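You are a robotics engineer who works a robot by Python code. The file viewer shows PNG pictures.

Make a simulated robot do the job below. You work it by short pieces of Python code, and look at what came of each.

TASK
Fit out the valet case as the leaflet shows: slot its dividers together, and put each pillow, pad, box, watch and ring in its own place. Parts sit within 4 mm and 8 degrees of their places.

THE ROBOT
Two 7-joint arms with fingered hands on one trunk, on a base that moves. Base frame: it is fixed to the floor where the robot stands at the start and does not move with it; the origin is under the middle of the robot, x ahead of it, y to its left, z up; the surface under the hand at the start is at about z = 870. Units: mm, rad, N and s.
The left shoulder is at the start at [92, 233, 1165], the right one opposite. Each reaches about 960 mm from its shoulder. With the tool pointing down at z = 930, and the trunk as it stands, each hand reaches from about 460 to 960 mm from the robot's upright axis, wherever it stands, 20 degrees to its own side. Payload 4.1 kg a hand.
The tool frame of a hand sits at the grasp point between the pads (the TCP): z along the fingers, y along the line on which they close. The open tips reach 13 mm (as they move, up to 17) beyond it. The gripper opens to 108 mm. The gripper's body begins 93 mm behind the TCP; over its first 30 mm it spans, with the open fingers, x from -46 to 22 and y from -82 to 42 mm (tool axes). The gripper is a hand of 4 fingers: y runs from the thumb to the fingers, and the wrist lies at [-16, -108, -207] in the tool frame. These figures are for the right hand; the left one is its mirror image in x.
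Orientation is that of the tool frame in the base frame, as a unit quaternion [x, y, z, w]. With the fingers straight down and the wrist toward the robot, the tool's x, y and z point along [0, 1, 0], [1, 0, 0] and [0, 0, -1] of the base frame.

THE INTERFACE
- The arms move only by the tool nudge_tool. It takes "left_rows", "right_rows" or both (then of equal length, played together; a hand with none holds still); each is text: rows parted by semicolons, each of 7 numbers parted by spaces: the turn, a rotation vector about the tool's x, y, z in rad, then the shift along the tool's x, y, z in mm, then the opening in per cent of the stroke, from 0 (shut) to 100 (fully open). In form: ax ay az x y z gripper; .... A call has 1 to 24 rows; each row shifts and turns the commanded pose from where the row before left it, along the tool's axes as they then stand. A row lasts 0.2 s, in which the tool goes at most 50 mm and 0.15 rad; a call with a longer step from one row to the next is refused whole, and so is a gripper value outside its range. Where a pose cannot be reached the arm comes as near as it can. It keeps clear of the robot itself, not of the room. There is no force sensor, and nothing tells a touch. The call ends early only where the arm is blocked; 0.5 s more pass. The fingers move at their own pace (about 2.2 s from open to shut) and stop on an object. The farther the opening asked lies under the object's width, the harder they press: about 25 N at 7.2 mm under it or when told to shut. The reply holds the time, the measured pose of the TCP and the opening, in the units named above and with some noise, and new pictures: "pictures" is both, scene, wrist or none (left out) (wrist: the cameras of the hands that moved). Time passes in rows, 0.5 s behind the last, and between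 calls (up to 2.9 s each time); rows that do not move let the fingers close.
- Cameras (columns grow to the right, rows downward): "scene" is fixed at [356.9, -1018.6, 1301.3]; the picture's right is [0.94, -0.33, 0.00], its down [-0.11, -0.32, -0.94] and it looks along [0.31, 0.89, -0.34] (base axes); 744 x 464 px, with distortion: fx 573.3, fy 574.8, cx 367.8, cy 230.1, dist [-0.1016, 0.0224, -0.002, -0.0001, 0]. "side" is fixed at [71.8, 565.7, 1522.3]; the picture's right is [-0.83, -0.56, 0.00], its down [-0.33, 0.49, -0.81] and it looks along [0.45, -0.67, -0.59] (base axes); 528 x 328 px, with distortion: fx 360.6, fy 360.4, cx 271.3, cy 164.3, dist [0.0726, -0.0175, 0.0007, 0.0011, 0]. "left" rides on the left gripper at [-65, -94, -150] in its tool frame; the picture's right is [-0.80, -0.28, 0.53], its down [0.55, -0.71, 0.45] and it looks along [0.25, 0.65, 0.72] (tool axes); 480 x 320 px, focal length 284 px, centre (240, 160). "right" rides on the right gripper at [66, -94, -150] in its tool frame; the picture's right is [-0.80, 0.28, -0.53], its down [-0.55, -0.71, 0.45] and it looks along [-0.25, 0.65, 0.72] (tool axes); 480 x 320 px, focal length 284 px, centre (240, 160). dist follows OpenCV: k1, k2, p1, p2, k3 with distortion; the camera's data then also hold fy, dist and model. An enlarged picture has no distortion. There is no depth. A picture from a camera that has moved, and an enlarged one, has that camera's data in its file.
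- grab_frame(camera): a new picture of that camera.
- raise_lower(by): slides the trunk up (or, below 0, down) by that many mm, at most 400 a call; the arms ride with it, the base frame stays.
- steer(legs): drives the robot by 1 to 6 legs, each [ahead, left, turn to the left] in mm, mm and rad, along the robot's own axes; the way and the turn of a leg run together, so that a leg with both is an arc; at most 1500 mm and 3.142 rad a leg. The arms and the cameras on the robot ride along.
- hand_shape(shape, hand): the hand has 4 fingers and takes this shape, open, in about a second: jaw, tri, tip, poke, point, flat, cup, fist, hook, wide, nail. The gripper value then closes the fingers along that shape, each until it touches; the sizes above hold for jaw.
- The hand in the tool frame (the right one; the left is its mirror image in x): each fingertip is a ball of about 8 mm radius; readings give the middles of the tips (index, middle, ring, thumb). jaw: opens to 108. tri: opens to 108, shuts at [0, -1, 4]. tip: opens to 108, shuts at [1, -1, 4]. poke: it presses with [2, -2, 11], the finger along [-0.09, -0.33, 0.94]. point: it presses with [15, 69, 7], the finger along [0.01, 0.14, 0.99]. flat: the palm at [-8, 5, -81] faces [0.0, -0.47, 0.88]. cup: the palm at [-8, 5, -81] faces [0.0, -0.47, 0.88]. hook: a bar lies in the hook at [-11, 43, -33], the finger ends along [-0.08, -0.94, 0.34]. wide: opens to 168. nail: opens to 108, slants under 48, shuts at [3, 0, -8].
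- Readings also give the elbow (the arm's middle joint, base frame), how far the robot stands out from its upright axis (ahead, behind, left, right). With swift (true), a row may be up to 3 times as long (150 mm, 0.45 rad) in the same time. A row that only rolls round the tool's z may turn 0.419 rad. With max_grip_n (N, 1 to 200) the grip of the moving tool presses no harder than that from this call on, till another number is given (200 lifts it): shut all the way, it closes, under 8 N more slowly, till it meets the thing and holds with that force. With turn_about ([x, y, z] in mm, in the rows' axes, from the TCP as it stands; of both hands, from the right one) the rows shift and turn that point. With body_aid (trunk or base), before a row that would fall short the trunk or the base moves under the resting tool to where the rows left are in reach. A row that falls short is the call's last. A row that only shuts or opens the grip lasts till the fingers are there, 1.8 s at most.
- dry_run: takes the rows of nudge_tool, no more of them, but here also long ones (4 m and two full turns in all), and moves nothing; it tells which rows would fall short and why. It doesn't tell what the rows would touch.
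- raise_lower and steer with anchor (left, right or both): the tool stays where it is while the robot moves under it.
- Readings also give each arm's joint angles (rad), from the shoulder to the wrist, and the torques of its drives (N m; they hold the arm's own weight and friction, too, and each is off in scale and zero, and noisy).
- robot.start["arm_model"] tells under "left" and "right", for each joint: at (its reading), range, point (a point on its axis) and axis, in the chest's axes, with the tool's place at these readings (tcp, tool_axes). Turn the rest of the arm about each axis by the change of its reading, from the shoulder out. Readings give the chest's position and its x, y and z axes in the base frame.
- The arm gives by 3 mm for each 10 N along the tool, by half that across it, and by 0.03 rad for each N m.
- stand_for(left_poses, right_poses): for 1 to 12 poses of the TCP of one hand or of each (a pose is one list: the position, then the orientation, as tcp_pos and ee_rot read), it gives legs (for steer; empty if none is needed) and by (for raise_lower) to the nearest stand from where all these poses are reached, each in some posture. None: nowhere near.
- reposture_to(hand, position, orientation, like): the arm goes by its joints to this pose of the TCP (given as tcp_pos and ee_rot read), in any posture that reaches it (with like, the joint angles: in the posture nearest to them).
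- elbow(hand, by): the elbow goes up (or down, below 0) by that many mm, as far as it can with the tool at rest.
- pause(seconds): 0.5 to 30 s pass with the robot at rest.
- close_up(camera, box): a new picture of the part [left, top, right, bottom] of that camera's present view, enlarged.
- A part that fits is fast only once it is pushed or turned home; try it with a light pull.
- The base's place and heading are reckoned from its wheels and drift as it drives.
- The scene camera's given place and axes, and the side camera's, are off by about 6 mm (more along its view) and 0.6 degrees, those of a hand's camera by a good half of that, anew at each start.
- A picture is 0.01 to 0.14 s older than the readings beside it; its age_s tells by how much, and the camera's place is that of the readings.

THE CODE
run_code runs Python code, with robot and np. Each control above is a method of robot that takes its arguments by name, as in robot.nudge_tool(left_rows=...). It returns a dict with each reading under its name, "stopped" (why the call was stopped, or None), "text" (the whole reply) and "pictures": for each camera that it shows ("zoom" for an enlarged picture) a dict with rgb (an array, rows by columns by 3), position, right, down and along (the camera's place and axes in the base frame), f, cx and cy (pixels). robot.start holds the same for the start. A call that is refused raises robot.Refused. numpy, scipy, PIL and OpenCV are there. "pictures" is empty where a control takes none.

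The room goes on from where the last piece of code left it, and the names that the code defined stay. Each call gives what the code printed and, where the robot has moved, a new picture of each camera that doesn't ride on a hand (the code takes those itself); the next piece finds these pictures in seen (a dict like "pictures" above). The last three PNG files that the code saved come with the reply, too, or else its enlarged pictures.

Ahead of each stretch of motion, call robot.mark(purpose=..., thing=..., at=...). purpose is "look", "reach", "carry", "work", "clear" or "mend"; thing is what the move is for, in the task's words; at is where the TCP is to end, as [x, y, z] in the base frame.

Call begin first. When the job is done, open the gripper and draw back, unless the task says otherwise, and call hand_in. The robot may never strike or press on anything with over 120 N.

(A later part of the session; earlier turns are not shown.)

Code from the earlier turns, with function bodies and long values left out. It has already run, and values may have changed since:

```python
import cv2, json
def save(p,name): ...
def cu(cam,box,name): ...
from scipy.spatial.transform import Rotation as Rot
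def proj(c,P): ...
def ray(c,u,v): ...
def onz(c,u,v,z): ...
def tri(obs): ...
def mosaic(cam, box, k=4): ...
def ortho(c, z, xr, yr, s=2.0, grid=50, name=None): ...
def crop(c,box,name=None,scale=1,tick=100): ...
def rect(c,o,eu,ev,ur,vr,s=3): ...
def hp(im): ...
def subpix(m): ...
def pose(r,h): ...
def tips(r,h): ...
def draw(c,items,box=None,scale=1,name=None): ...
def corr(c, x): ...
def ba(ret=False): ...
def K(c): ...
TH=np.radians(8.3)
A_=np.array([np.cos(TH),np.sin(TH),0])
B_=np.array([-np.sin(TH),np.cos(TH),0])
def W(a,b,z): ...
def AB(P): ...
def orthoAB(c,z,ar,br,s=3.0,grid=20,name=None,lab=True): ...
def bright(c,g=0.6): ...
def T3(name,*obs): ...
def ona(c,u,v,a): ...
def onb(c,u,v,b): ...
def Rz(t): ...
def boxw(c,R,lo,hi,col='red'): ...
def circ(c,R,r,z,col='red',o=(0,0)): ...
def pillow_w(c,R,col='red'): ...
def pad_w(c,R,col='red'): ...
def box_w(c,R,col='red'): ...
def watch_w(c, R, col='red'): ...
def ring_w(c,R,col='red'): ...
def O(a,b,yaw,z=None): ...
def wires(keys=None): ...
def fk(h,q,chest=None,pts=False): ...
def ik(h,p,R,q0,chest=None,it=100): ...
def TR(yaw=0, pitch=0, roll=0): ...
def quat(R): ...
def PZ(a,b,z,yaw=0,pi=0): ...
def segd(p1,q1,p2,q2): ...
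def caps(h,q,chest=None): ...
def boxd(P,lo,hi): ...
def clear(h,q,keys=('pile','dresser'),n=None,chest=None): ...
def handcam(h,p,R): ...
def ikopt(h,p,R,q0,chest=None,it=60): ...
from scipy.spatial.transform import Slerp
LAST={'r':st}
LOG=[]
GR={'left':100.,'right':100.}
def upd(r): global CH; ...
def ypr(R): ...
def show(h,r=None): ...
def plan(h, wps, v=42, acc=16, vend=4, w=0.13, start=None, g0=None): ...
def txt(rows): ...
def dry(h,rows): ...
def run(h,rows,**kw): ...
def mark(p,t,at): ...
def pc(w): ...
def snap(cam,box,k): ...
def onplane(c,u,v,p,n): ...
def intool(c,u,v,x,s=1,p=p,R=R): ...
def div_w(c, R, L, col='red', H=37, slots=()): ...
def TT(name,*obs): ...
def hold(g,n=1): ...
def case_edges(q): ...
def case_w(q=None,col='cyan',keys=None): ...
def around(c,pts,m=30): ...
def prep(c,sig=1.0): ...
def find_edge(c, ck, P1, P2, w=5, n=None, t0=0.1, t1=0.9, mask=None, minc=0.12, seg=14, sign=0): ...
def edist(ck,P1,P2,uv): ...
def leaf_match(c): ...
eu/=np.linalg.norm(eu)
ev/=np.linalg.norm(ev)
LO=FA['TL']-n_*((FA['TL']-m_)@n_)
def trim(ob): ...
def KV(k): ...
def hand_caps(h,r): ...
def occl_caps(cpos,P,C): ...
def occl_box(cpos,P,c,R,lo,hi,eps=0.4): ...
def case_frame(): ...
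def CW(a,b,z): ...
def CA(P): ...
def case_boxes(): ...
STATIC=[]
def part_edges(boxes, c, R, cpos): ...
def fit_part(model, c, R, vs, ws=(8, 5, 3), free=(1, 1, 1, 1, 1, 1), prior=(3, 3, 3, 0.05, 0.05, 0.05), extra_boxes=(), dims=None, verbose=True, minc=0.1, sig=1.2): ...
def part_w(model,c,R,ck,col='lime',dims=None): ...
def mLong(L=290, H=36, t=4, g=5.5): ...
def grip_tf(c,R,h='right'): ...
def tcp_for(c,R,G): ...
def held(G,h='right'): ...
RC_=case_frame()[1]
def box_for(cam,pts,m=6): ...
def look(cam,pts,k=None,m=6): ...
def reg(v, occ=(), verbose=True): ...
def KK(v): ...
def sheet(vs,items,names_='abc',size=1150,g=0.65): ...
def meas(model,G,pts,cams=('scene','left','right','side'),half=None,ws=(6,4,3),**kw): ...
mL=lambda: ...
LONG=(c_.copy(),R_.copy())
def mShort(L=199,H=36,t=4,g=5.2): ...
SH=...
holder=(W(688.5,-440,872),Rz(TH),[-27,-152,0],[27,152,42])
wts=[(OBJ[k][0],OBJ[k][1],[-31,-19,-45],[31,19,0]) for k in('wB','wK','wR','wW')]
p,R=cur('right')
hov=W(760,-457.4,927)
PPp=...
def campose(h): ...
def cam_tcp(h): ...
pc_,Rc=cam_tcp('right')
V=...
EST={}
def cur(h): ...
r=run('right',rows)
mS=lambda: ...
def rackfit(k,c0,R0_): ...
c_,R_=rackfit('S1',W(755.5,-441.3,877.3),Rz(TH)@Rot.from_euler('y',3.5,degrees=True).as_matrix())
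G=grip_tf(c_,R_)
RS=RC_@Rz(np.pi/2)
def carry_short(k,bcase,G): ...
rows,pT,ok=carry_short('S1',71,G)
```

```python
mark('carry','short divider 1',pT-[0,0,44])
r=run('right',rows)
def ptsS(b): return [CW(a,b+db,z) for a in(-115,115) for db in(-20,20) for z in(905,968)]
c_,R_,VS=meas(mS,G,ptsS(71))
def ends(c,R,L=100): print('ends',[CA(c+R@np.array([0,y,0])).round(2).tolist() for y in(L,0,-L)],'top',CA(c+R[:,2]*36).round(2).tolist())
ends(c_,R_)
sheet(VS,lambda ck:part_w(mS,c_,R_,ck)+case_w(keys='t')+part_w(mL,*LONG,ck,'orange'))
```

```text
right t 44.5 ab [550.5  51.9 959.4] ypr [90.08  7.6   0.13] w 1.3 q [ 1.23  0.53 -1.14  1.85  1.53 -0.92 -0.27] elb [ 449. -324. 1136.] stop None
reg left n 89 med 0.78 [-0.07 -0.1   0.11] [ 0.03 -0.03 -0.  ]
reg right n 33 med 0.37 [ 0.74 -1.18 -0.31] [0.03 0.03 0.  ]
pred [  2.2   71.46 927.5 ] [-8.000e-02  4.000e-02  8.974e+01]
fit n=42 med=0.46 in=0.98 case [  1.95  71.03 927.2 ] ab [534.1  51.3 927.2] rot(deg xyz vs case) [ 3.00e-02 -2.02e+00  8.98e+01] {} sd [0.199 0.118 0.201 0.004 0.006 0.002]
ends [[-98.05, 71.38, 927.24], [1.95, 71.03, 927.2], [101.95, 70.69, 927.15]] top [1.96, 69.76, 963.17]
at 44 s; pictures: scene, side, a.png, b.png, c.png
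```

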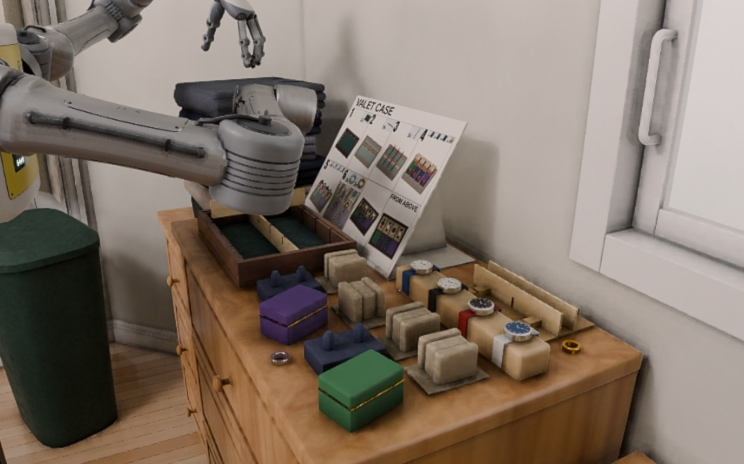

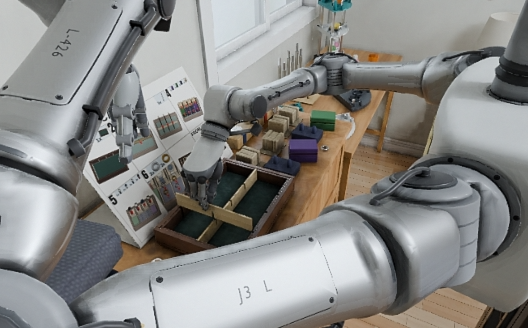

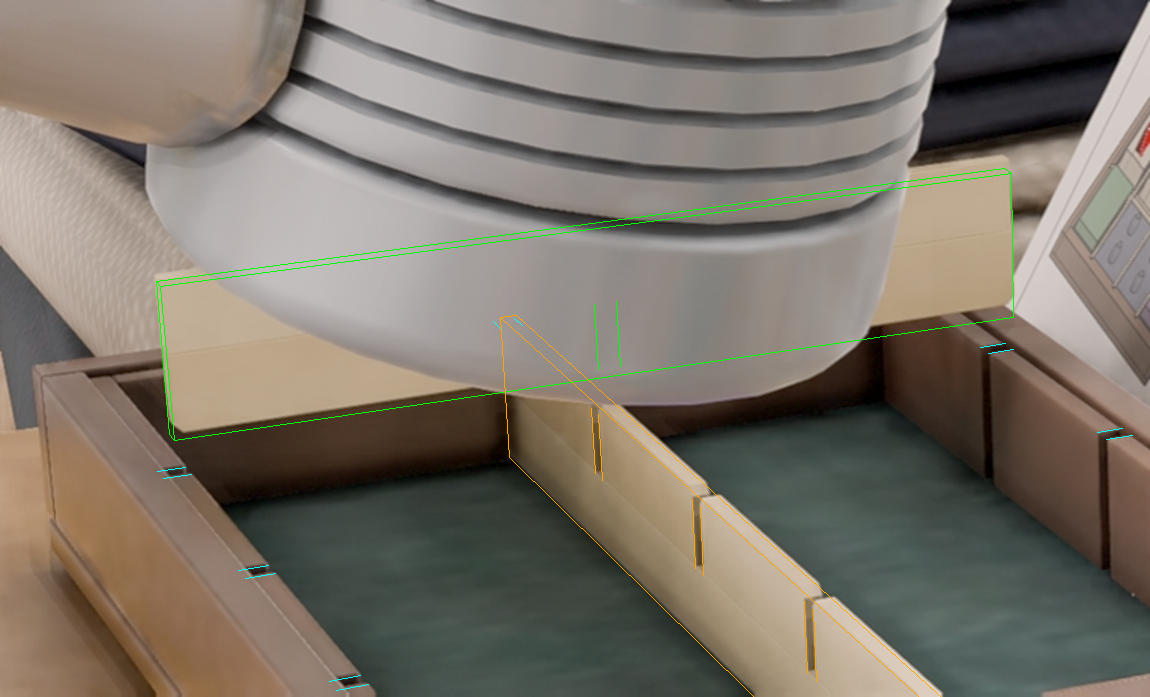

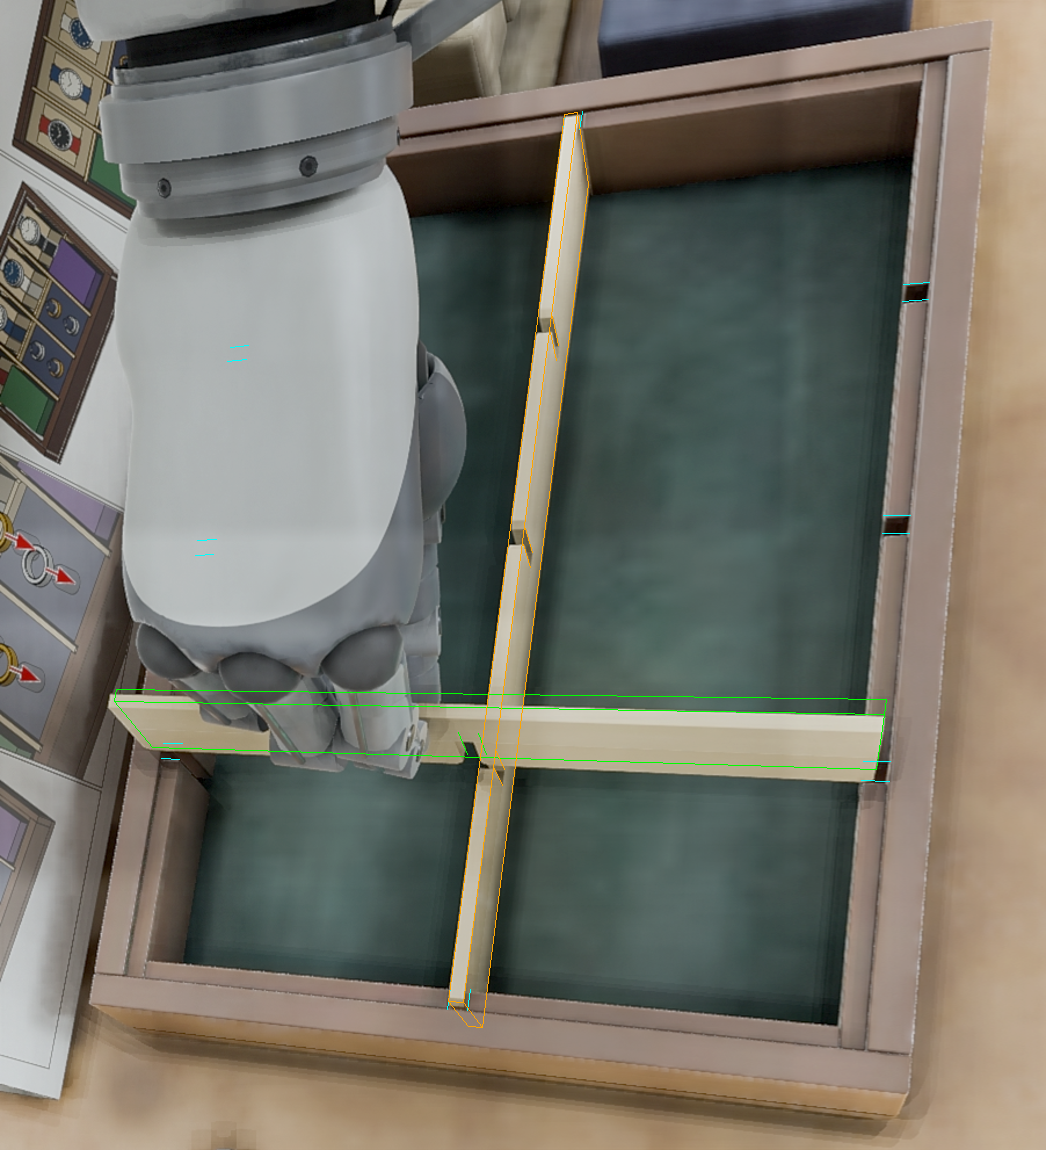

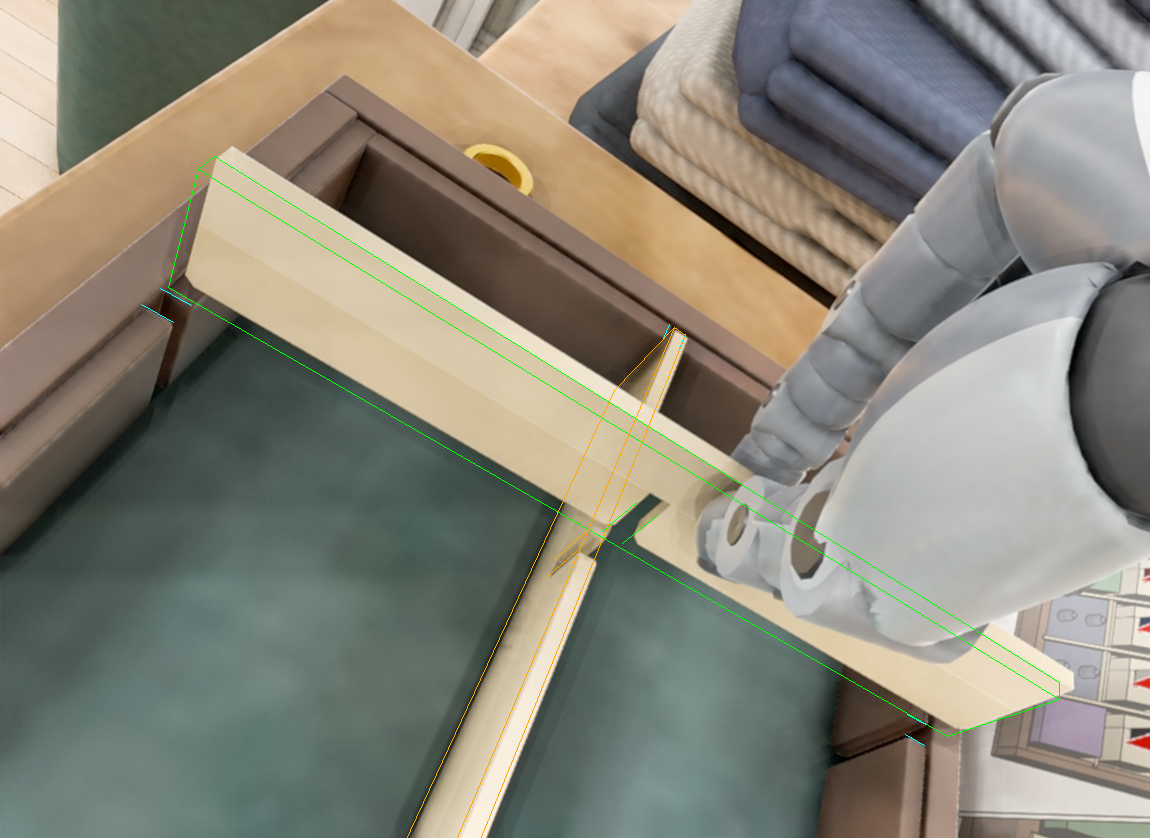

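```python
from scipy.optimize import differential_evolution
def gradimg(v,sig):
    key='_gr%g'%sig
    if key not in v:
        g=cv2.GaussianBlur(np.sqrt(v['rgb'].astype(np.float32)+4),(0,0),sig)
        v[key]=np.concatenate([cv2.Sobel(g,cv2.CV_32F,1,0,ksize=3)/8,cv2.Sobel(g,cv2.CV_32F,0,1,ksize=3)/8],2)*sig
    return v[key]
def view_caps(v):
    C=[]
    if v.get('read'):
        for h in('right','left'):
            hc,ac=hand_caps(h,v['read']); C+=hc if v['cam']==h else hc+ac
    return C
def coarse(model,c,R,vs,rng=(6,6,4,3,3,3),extra_boxes=(),seed=0,sig=2.0,cap=0.35):
    M=model(); S=[]
    for v in vs:
        ck=KK(v); cp=ck['position']; C=view_caps(v)
        B=[(c,R,b[0],b[1],0.4+0.45*b[2]) for b in M['boxes']]+[(*b,-0.5) for b in list(case_boxes())+STATIC+list(extra_boxes)]
        Es=[(e[4],e[5],True) for e in part_edges(M['boxes'],c,R,cp)]+[(np.array(a,float),np.array(b,float),False) for a,b,n in M.get('lines',[]) if (cp-c-R@np.array(a))@(R@np.array(n))>0]
        Pl=[];Dl=[];Wl=[]
        for a,b,sk in Es:
            L=np.linalg.norm(b-a)
            if L<1e-6: continue
            n=int(np.clip(L/4,1,16))
            for t in (np.arange(n)+.5)/n:
                q=a+(b-a)*t; P=c+R@q
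                if sk and M.get('skip') and M['skip'](q): continue
                if occl_caps(cp,P,C) or any(occl_box(cp,P,*bb) for bb in B): continue
                d=proj(ck,P+R@(b-a)/L)-proj(ck,P); Pl.append(q); Dl.append(np.array([-d[1],d[0]])/(np.linalg.norm(d)+1e-9))
        if Pl: S.append((ck,gradimg(v,sig),np.array(Pl),np.array(Dl)))
    def score(X):
        X=np.atleast_2d(X.T); Rs=R@Rot.from_rotvec(np.radians(X[:,3:])).as_matrix(); cs=c+X[:,:3]@R.T; tot=0; n=0
        for ck,g,Pl,Dl in S:
            uv=np.rint(proj(ck,cs[:,None]+np.einsum('kij,nj->kni',Rs,Pl))).astype(int)
            ok=(uv[...,0]>=4)&(uv[...,0]<g.shape[1]-4)&(uv[...,1]>=4)&(uv[...,1]<g.shape[0]-4)
            gg=g[uv[...,1].clip(0,g.shape[0]-1),uv[...,0].clip(0,g.shape[1]-1)]
            e=np.linalg.norm(gg[...,:3]*Dl[:,0:1]+gg[...,3:]*Dl[:,1:2],axis=-1)*ok
            tot=tot+np.tanh(e/cap).sum(1); n+=len(Pl)
        return -tot/n
    best=min((differential_evolution(score,[(-a-1e-6,a+1e-6) for a in rng],vectorized=True,updating='deferred',popsize=50,maxiter=120,seed=seed+s,polish=False,tol=1e-3) for s in range(3)),key=lambda s:s.fun)
    x=best.x; print('coarse',x.round(2),'score %.2f (start %.2f)'%(-best.fun,-score(np.zeros(6))[0]))
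    return c+R@x[:3],R@Rot.from_rotvec(np.radians(x[3:])).as_matrix()
c0,R0_=held(G)
c1,R1_=coarse(mS,c0,R0_,VS,rng=(7,5,4,2,10,3))
c_,R_,_=fit_part(mS,c1,R1_,VS,ws=(3,2.5)); ends(c_,R_)
sheet(VS[1:],lambda ck:part_w(mS,c_,R_,ck)+case_w(keys='t'))
```

```text
coarse [ 2.41 -0.77  0.83 -0.76 -1.12 -0.3 ] score 0.98 (start 0.64)
fit n=74 med=0.45 in=0.99 case [  2.73  73.46 928.34] ab [534.9  53.7 928.3] rot(deg xyz vs case) [-0.89 -0.41 89.39] {} sd [0.138 0.094 0.121 0.002 0.004 0.002]
ends [[-97.25, 74.54, 926.78], [2.73, 73.46, 928.34], [102.72, 72.39, 929.89]] top [2.17, 73.21, 964.33]
at 44 s; pictures: a.png, b.png, c.png
```

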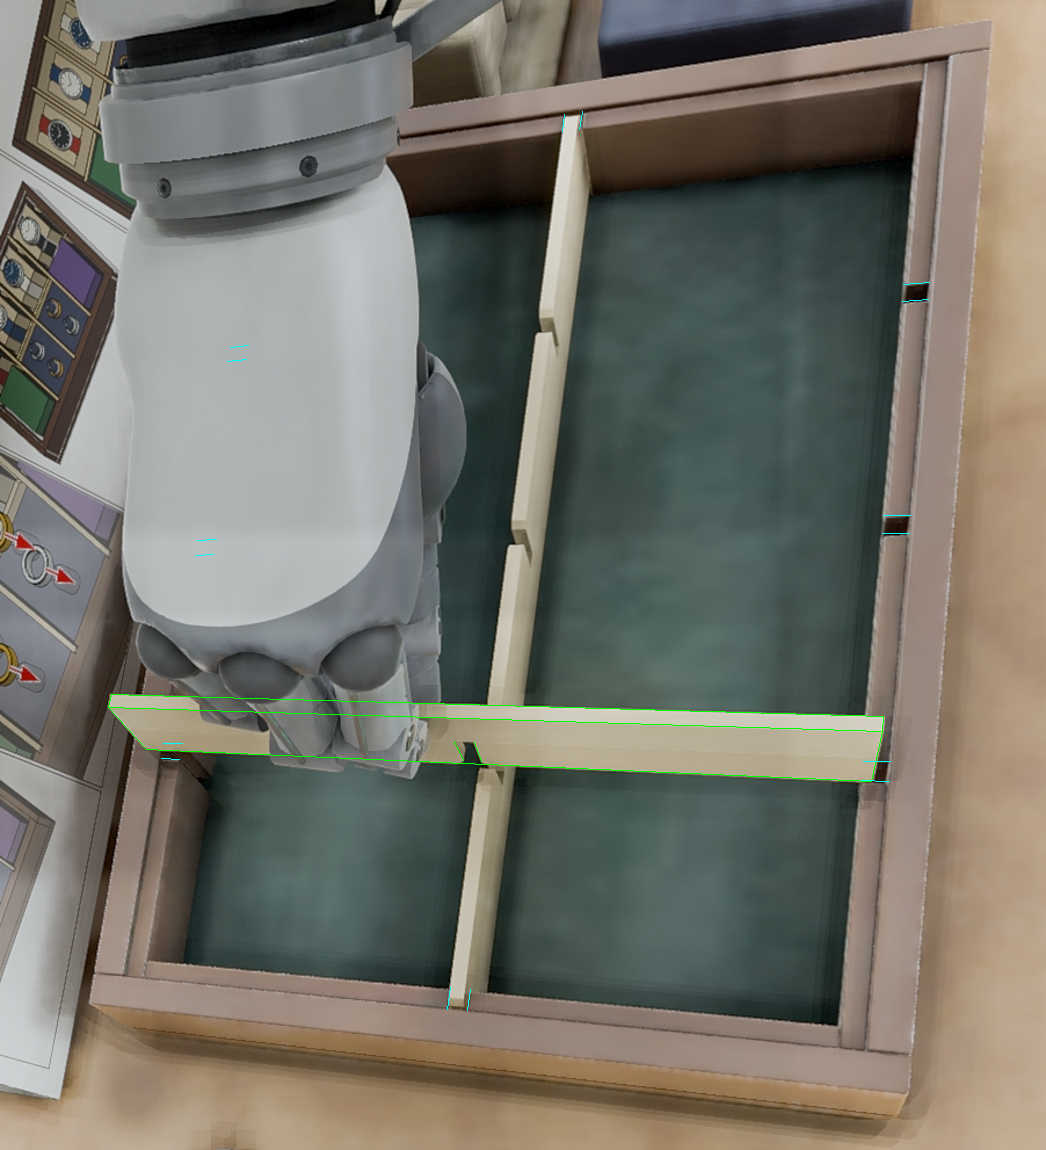

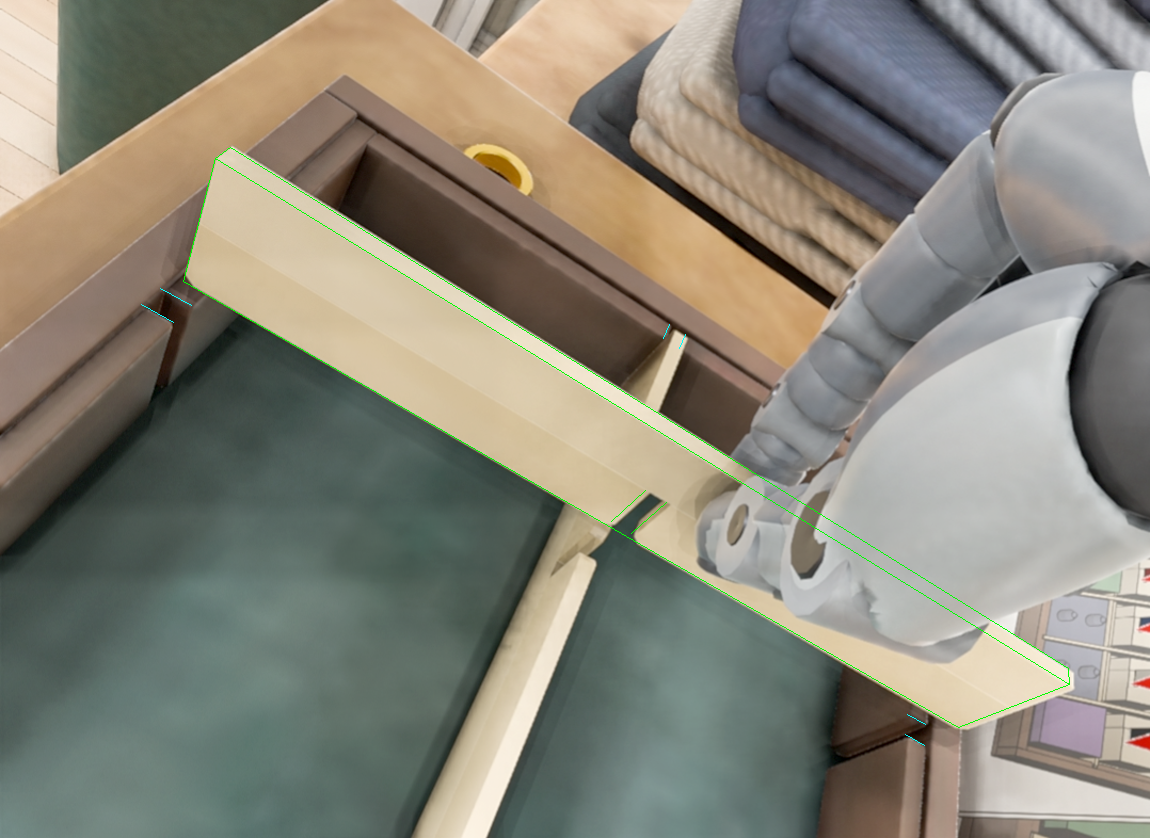

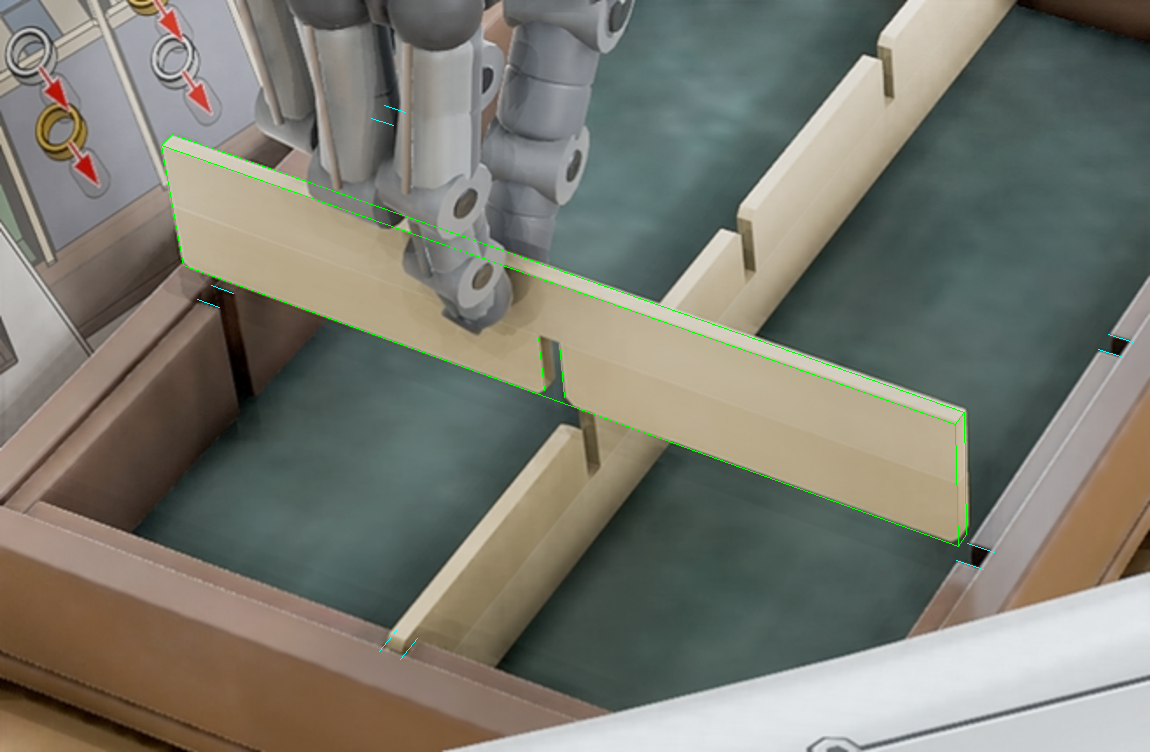

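```python
mS=lambda:mShort(L=200)
def meas(model,G,pts,cams=('scene','left','right','side'),rng=(5,5,4,2,6,2),ws=(3,2.5),extra_boxes=(),**kw):
    c,R=held(G) if isinstance(G,tuple) else G
    VS=[look(cam,pts if cam!='left' else [CW(a,b,z) for a in(-112,112) for b in(-160,160) for z in(905,960)]) for cam in cams]
    B=model()['boxes']; occ=[(c,R,np.array(b[0])-4,np.array(b[1])+4) for b in B]
    for v in VS:
        if v['cam'] in('left','right'): reg(v,occ)
    print('pred',CA(c).round(2),np.degrees(Rot.from_matrix(RC_.T@R).as_euler('xyz')).round(2))
    c,R=coarse(model,c,R,VS,rng=rng,extra_boxes=extra_boxes)
    c,R,_=fit_part(model,c,R,VS,ws=ws,extra_boxes=extra_boxes,**kw)
    return c,R,VS
def enter(c_,R_,a,b,Rg,z1,z2):
    G=grip_tf(c_,R_); p,_=cur('right')
    p1,R1_=tcp_for(CW(a,b,z1),Rg,G); p2,_=tcp_for(CW(a,b,z2),Rg,G)
    rows,_,_=plan('right',[dict(p=p1,R=R1_,r=0,v=2.2),dict(p=p2,v=3)],vend=2); run('right',rows); return G
G=enter(c_,R_,0.1,70.8,RS,925.5,913.5)
c_,R_,VS=meas(mS,G,ptsS(71)); ends(c_,R_)
sheet(VS[1:],lambda ck:part_w(mS,c_,R_,ck)+case_w(keys='t'),size=1000)
```

```text
right t 46.4 ab [548.5  48.9 944. ] ypr [90.7   7.12  1.28] w 1.1 q [ 1.21  0.52 -1.15  1.83  1.55 -0.93 -0.3 ] elb [ 454. -323. 1130.] stop None
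reg left n 88 med 0.8 [-0.05 -0.09  0.04] [ 0.02 -0.03 -0.02]
reg right n 28 med 0.37 [ 0.39 -0.02 -0.62] [0.   0.03 0.01]
pred [-2.2000e-01  7.1010e+01  9.1357e+02] [1.700e-01 6.000e-02 9.017e+01]
coarse [ 0.39 -0.18 -0.69  0.23 -0.84  0.03] score 0.99 (start 0.96)
fit n=70 med=0.39 in=0.99 case [-2.0000e-02  7.0780e+01  9.1306e+02] ab [532.2  51.  913.1] rot(deg xyz vs case) [ 1.600e-01 -3.000e-02  9.012e+01] {} sd [0.146 0.087 0.122 0.002 0.004 0.002]
ends [[-100.02, 70.57, 913.35], [-0.02, 70.78, 913.06], [99.98, 70.99, 912.78]] top [0.09, 70.77, 949.06]
at 46 s; pictures: scene, side, a.png, b.png, c.png
```

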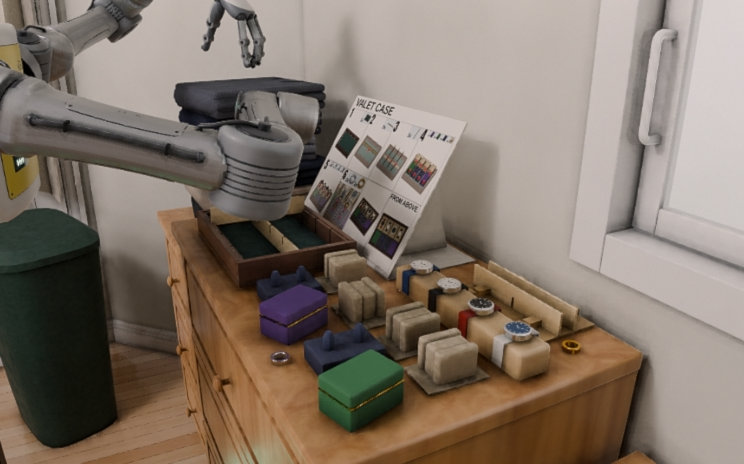

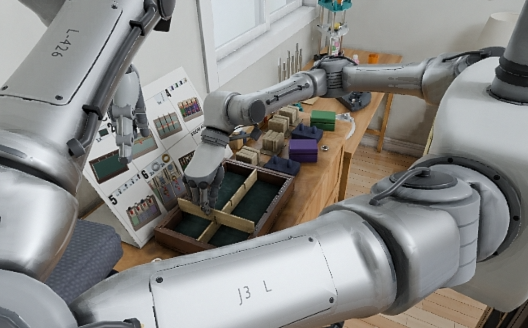

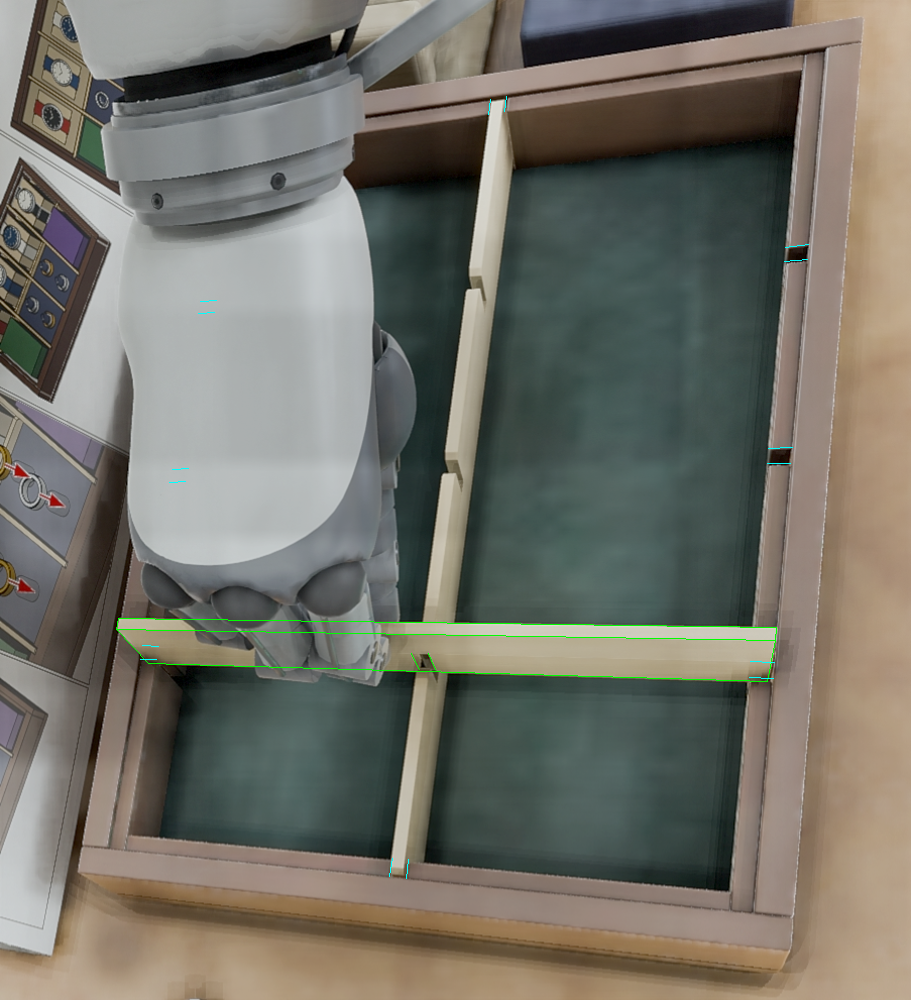

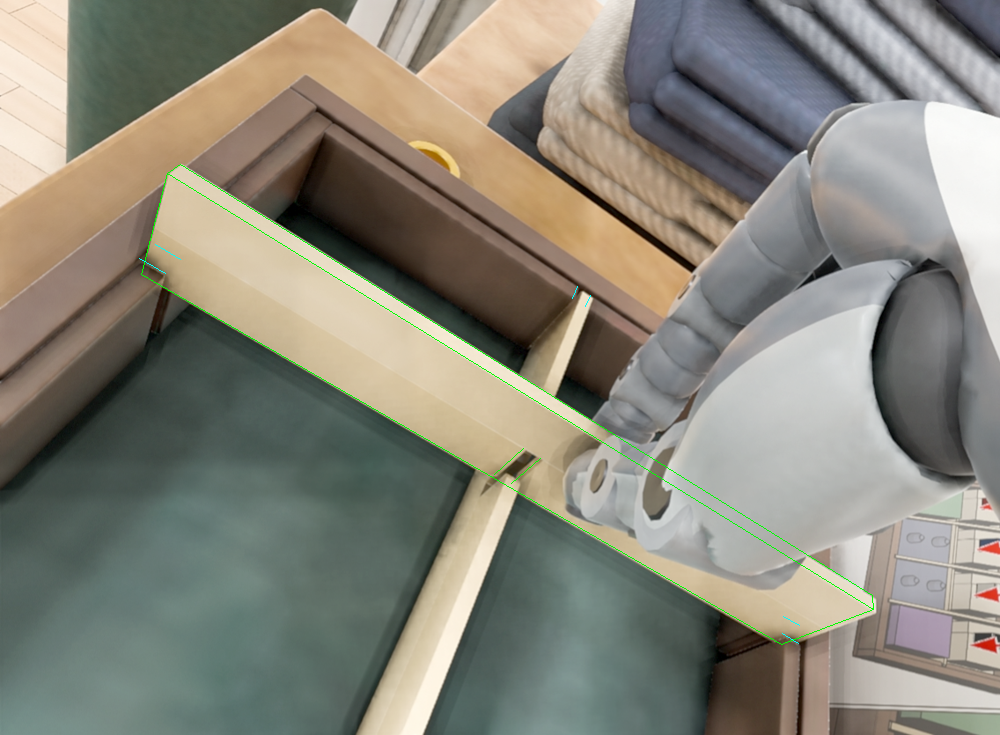

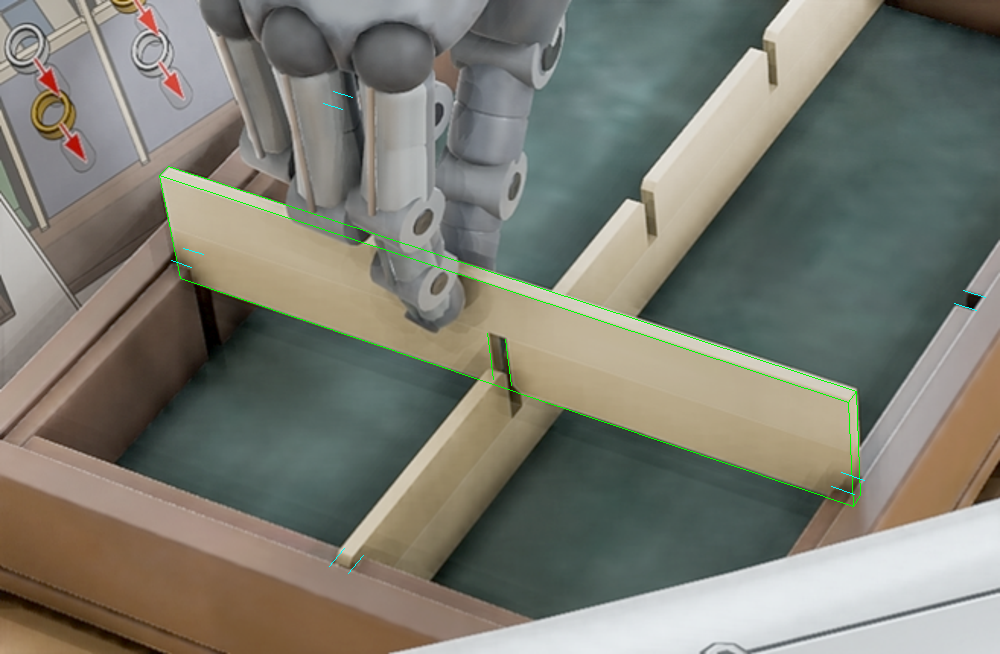

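```python
def seat(c_,R_,a,b,Rg,z,wopen,v=7):
    G=grip_tf(c_,R_); p2,R2_=tcp_for(CW(a,b,z),Rg,G)
    rows,_,_=plan('right',[dict(p=p2,R=R2_,v=v)],vend=2); rows=np.vstack([rows,hold(GR['right'],1),hold(pc(wopen),2)]); return run('right',rows)
r=seat(c_,R_,0.1,70.8,RS,884.6,11)
c_,R_,VS=meas(mS,[CW(0,71,885),RS],[CW(a,71+db,z) for a in(-115,115) for db in(-20,20) for z in(885,935)],cams=('left','right','side'),rng=(2,2,5,2,2,1)); ends(c_,R_)
sheet(VS[1:],lambda ck:part_w(mS,c_,R_,ck),size=900)
```

```text
right t 49.3 ab [547.7  49.2 915.6] ypr [90.7   7.12  1.28] w 11.3 q [ 1.18  0.5  -1.18  1.81  1.52 -0.91 -0.33] elb [ 446. -322. 1109.] stop None
reg left n 87 med 0.84 [-0.06 -0.08  0.03] [ 0.02 -0.04 -0.02]
reg right n 31 med 0.27 [ 0.73 -0.36 -0.11] [0.22 0.02 0.02]
pred [  0.  71. 885.] [ 0.  0. 90.]
coarse [ 0.06 -0.3   0.08  0.27 -0.51 -0.13] score 1.00 (start 0.99)
fit n=49 med=0.31 in=1.00 case [2.7000e-01 7.1170e+01 8.8519e+02] ab [532.5  51.4 885.2] rot(deg xyz vs case) [ 6.000e-02 -2.400e-01  9.001e+01] {} sd [0.189 0.239 0.203 0.004 0.004 0.003]
ends [[-99.73, 71.15, 885.29], [0.27, 71.17, 885.19], [100.27, 71.19, 885.09]] top [0.3, 71.02, 921.19]
at 49 s; pictures: scene, side, a.png, b.png
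```

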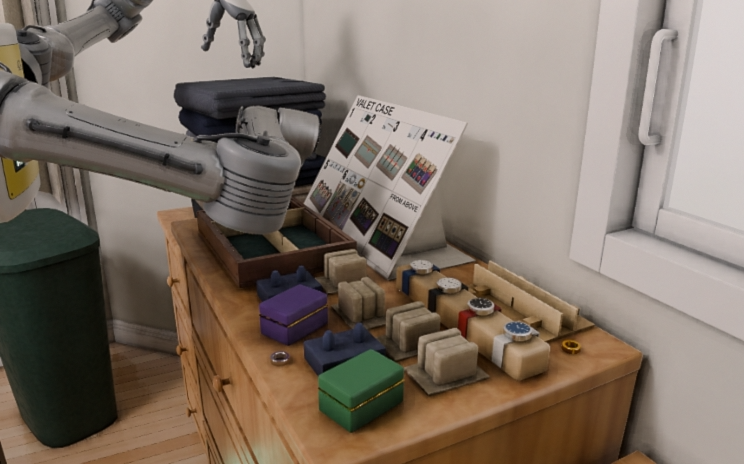

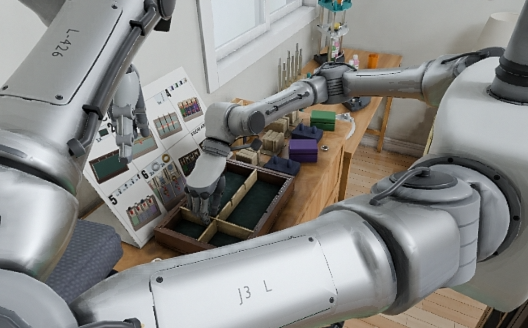

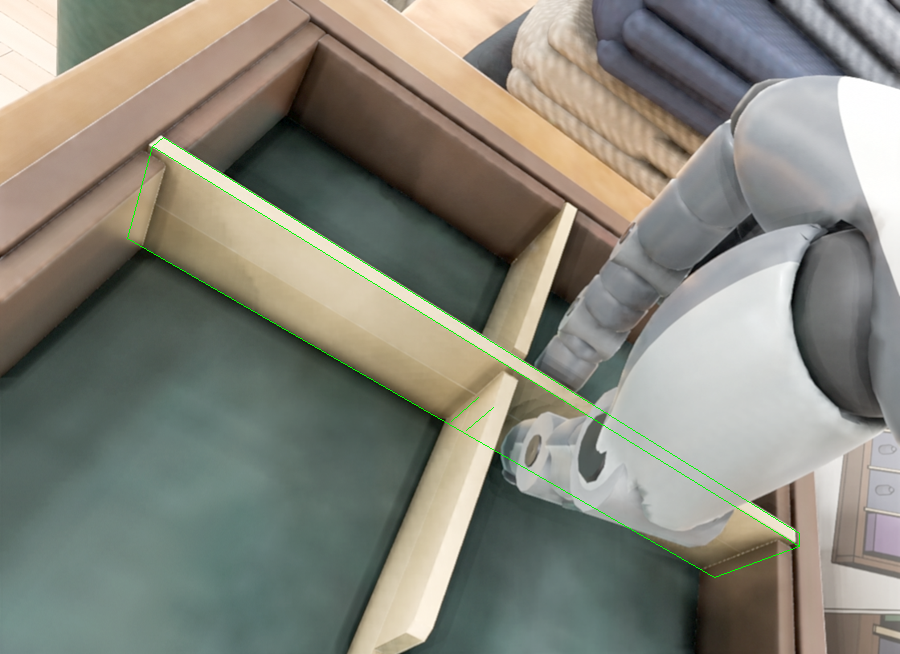

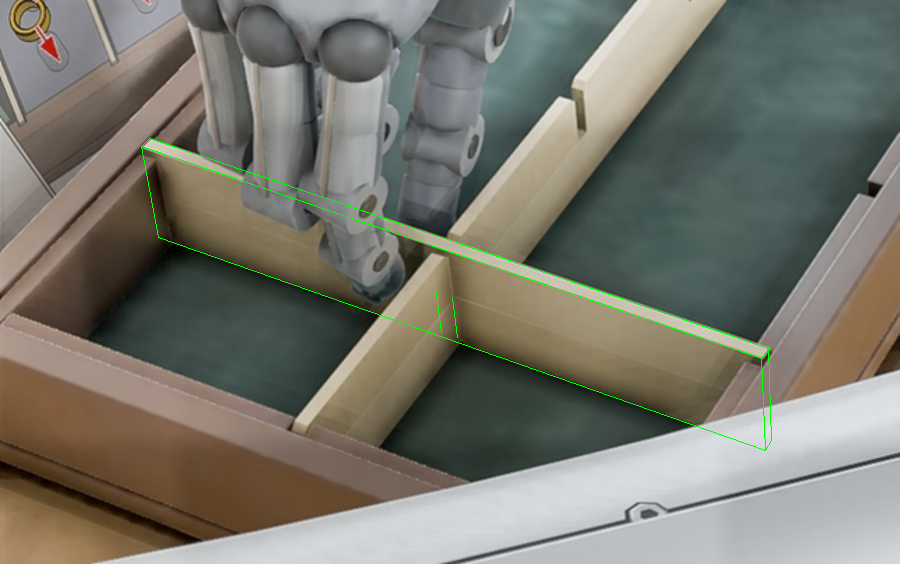

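```python
STATIC.append((c_.copy(),R_.copy(),[-2,-100,0],[2,100,36])); DIVS={71:(c_.copy(),R_.copy())}
def rack_remeasure():
    Sk=snap('scene',[455,245,600,350],6); Dk=snap('side',[200,90,288,140],6)
    for k in SH:
        oth=[(*SH[j],[-2.5,-100,0],[2.5,100,36.5]) for j in SH if j!=k]+[holder]+wts
        c,R=coarse(mS,*SH[k],[Sk,Dk],rng=(2,2,0.3,0.1,9,1),extra_boxes=oth)
        c,R,dm=fit_part(mS,c,R,[Sk,Dk],extra_boxes=oth,ws=(3,2.5),free=(1,1,0,0,1,1)); SH[k]=[c,R]; print(k,'top',AB(c+R[:,2]*36).round(1))
    sheet([Sk],lambda ck:sum([part_w(mS,*SH[k],ck) for k in SH],[]),size=800)
rack_remeasure()
def goto_short(k,name):
    p,R=cur('right'); top=AB(SH[k][0]+SH[k][1][:,2]*36); hov=W(top[0]+0.6,top[1]-16.5,927)
    Rm=Slerp([0,1],Rot.from_matrix(np.array([R,TR(0,4)])))
    rows,PPp,_=plan('right',[dict(p=p+[0,0,65],r=35,v=25),dict(p=W(610,-330,990),R=Rm(0.55).as_matrix(),r=120),dict(p=hov+[0,0,45],R=TR(0,4),r=35),dict(p=hov,v=18)],v=44,w=0.14)
    d=dry('right',rows)['text']; print(len(rows),d[:30])
    if d.startswith('every'):
        mark('reach',name,hov-[0,0,18]); run('right',rows); print('cur',AB(cur('right')[0]).round(1),'want',AB(hov).round(1))
goto_short('S2','short divider 2')
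```

```text
coarse [ 1.92  0.93 -0.21  0.06 -3.12 -0.11] score 0.90 (start 0.84)
fit n=57 med=0.64 in=1.00 case [ 249.27 -422.53  877.11] ab [ 787.3 -439.3  877.1] rot(deg xyz vs case) [ 0.2  -1.47 -0.6 ] {} sd [0.299 0.224 0.009 0.001]
S2 top [ 786.4 -439.4  913.1]
coarse [-1.56 -0.9   0.29  0.06  5.41 -0.05] score 0.95 (start 0.47)
fit n=44 med=0.40 in=1.00 case [ 278.57 -423.54  877.25] ab [ 816.6 -439.9  877.2] rot(deg xyz vs case) [-0.06 -0.7  -0.73] {} sd [0.436 0.214 0.012 0.002]
S3 top [ 816.2 -439.9  913.2]
21 every row is in reach
right fi
right t 54.6 ab [ 785.9 -457.6  929.6] ypr [0.06 4.4  0.17] w 9.6 q [ 1.09  0.91 -1.07  1.26  1.04 -0.83  0.54] elb [ 388. -467. 1146.] stop None
cur [ 786.8 -456.8  929.4] want [ 787.  -455.9  927. ]
at 55 s; pictures: scene, side, a.png
```

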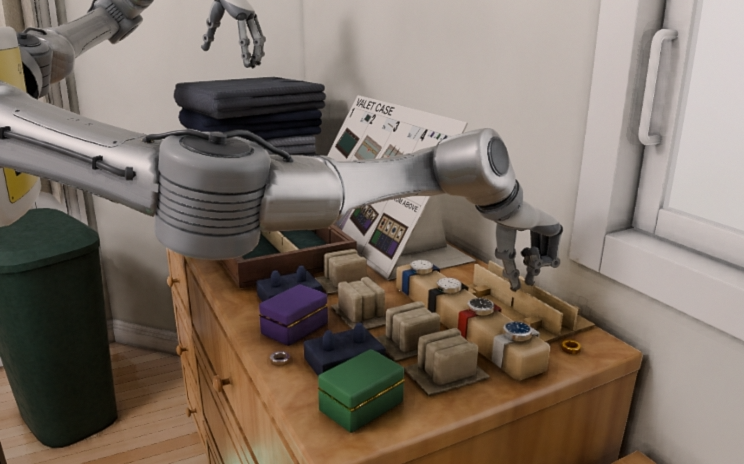

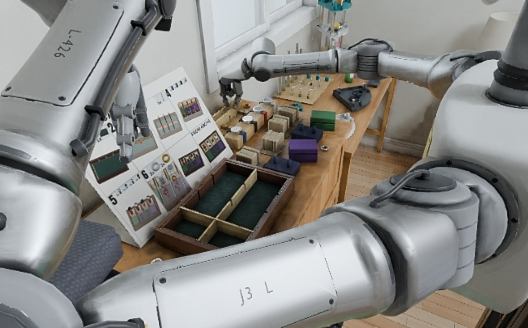

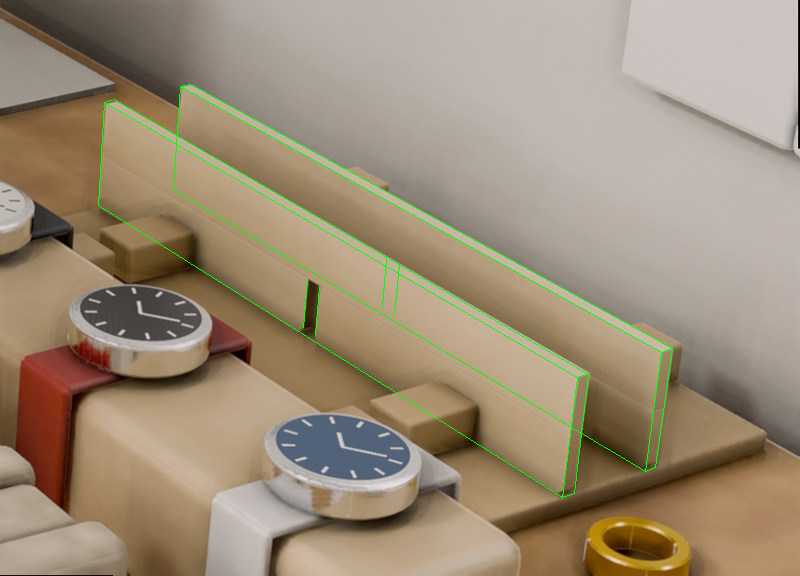

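```python
def pinch_short(k):
    top=AB(SH[k][0]+SH[k][1][:,2]*36)
    rows,_,_=plan('right',[dict(p=W(top[0]+0.6,top[1]-16.5,908.8),R=TR(0,4),v=7)],vend=2)
    rows=np.vstack([rows,hold(GR['right']),hold(0,2)]); r=run('right',rows)
    c0,R0_=SH.pop(k); oth=[(*SH[j],[-2.5,-100,0],[2.5,100,36.5]) for j in SH]+[holder]+wts
    pp=[c0+R0_@np.array([x,y,z]) for x in(-8,8) for y in(-105,105) for z in(0,45)]
    V=[look('scene',pp),look('side',pp),look('right',pp)]
    c,R=coarse(mS,c0,R0_,V,rng=(3,2,1.5,1,8,1.5),extra_boxes=oth)
    c,R,_=fit_part(mS,c,R,V,extra_boxes=oth,ws=(3,2.5)); sheet(V[::2],lambda ck:part_w(mS,c,R,ck),size=800); return c,R
c_,R_=pinch_short('S2'); G=grip_tf(c_,R_); print(G[0])
rows,pT,ok=carry_short('S2',0,G)
```

```text
right t 56.8 ab [ 787.4 -457.   908.3] ypr [-0.34  3.88 -0.27] w 0.0 q [ 1.06  0.88 -1.08  1.24  1.01 -0.81  0.55] elb [ 392. -459. 1130.] stop None
coarse [-2.43 -0.83  1.28 -0.6   0.32  0.16] score 0.82 (start 0.62)
fit n=87 med=0.72 in=0.94 case [ 246.81 -422.89  878.44] ab [ 784.8 -439.7  878.4] rot(deg xyz vs case) [-0.13 -1.01 -0.08] {} sd [0.223 0.114 0.203 0.002 0.006 0.001]
[16.94810889 -3.89330912 29.58973988]
[549.9 -17.4 958.8] [89.8  2.9 -0.2]
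22 leaflet clearance 53 every row is in reach
right fingertips at the last pose, as now bent (base frame): [[544.0, 67.0, 955.0], [557.0, 57.0, 1014.0], [574.0, 55.0, 1022.0], [547.0, 54.0, 956.0]]
at 57 s; pictures: scene, side, a.png, b.png
```

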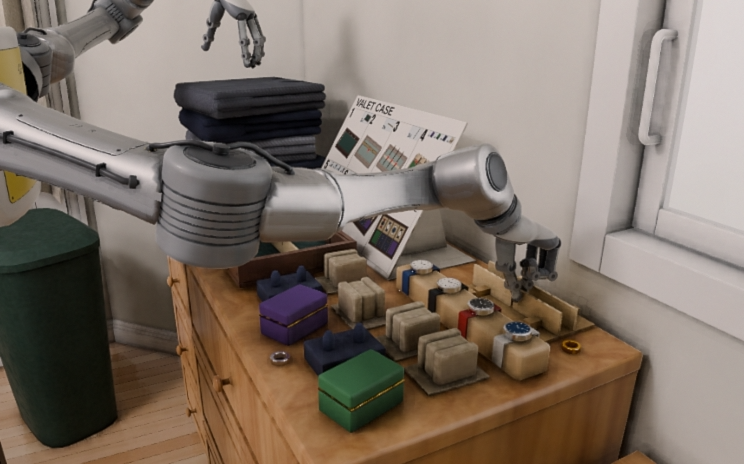

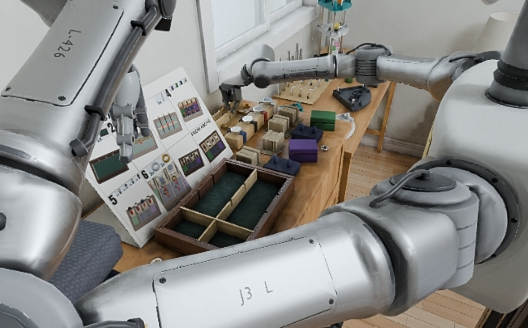

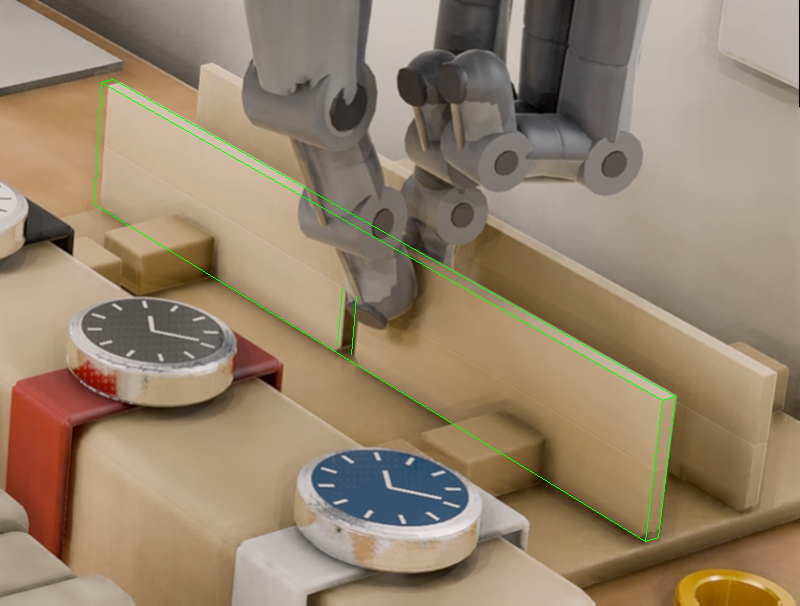

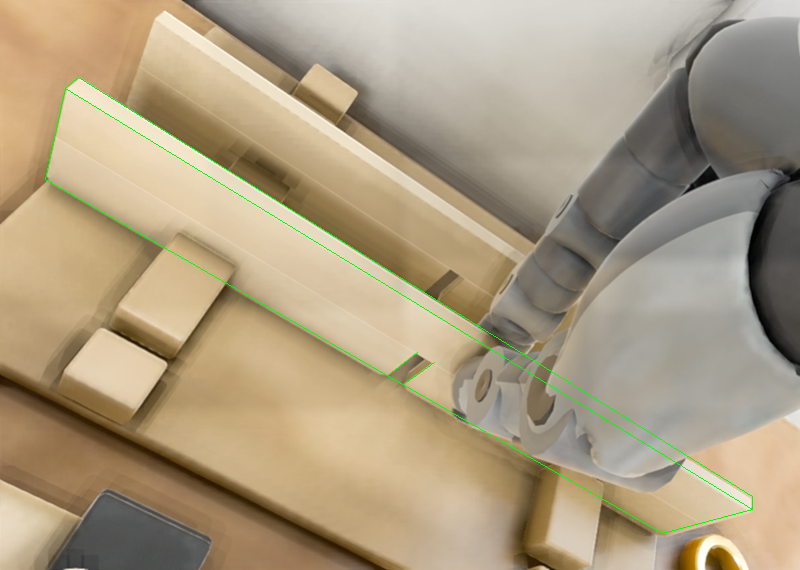

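```python
mark('carry','short divider 2',pT-[0,0,44])
r=run('right',rows)
c_,R_,VS=meas(mS,G,ptsS(0),rng=(7,5,4,2,8,3)); ends(c_,R_)
sheet(VS[1:],lambda ck:part_w(mS,c_,R_,ck)+case_w(keys='t'),size=950)
```

```text
right t 61.9 ab [550.4 -17.7 959.6] ypr [89.62  3.21 -0.11] w 0.0 q [ 1.22  0.66 -1.12  1.93  1.58 -1.   -0.3 ] elb [ 442. -374. 1145.] stop None
reg left n 95 med 0.65 [-0.05 -0.1   0.06] [ 0.02 -0.03 -0.02]
reg right n 37 med 0.2 [ 0.19 -0.04 -0.77] [ 0.04  0.01 -0.01]
pred [4.8000e-01 7.2000e-01 9.2949e+02] [-4.000e-02 -3.400e-01  8.987e+01]
coarse [ 0.67 -0.1  -0.71 -0.99  1.75 -0.09] score 0.99 (start 0.83)
fit n=108 med=0.52 in=1.00 case [  0.98   1.04 928.72] ab [534.  -18.7 928.7] rot(deg xyz vs case) [-1.08  2.5  89.8 ] {} sd [0.121 0.082 0.091 0.002 0.004 0.001]
ends [[-99.01, 1.31, 926.83], [0.98, 1.04, 928.72], [100.96, 0.77, 930.61]] top [0.3, 2.61, 964.68]
at 62 s; pictures: scene, side, a.png, b.png, c.png
```

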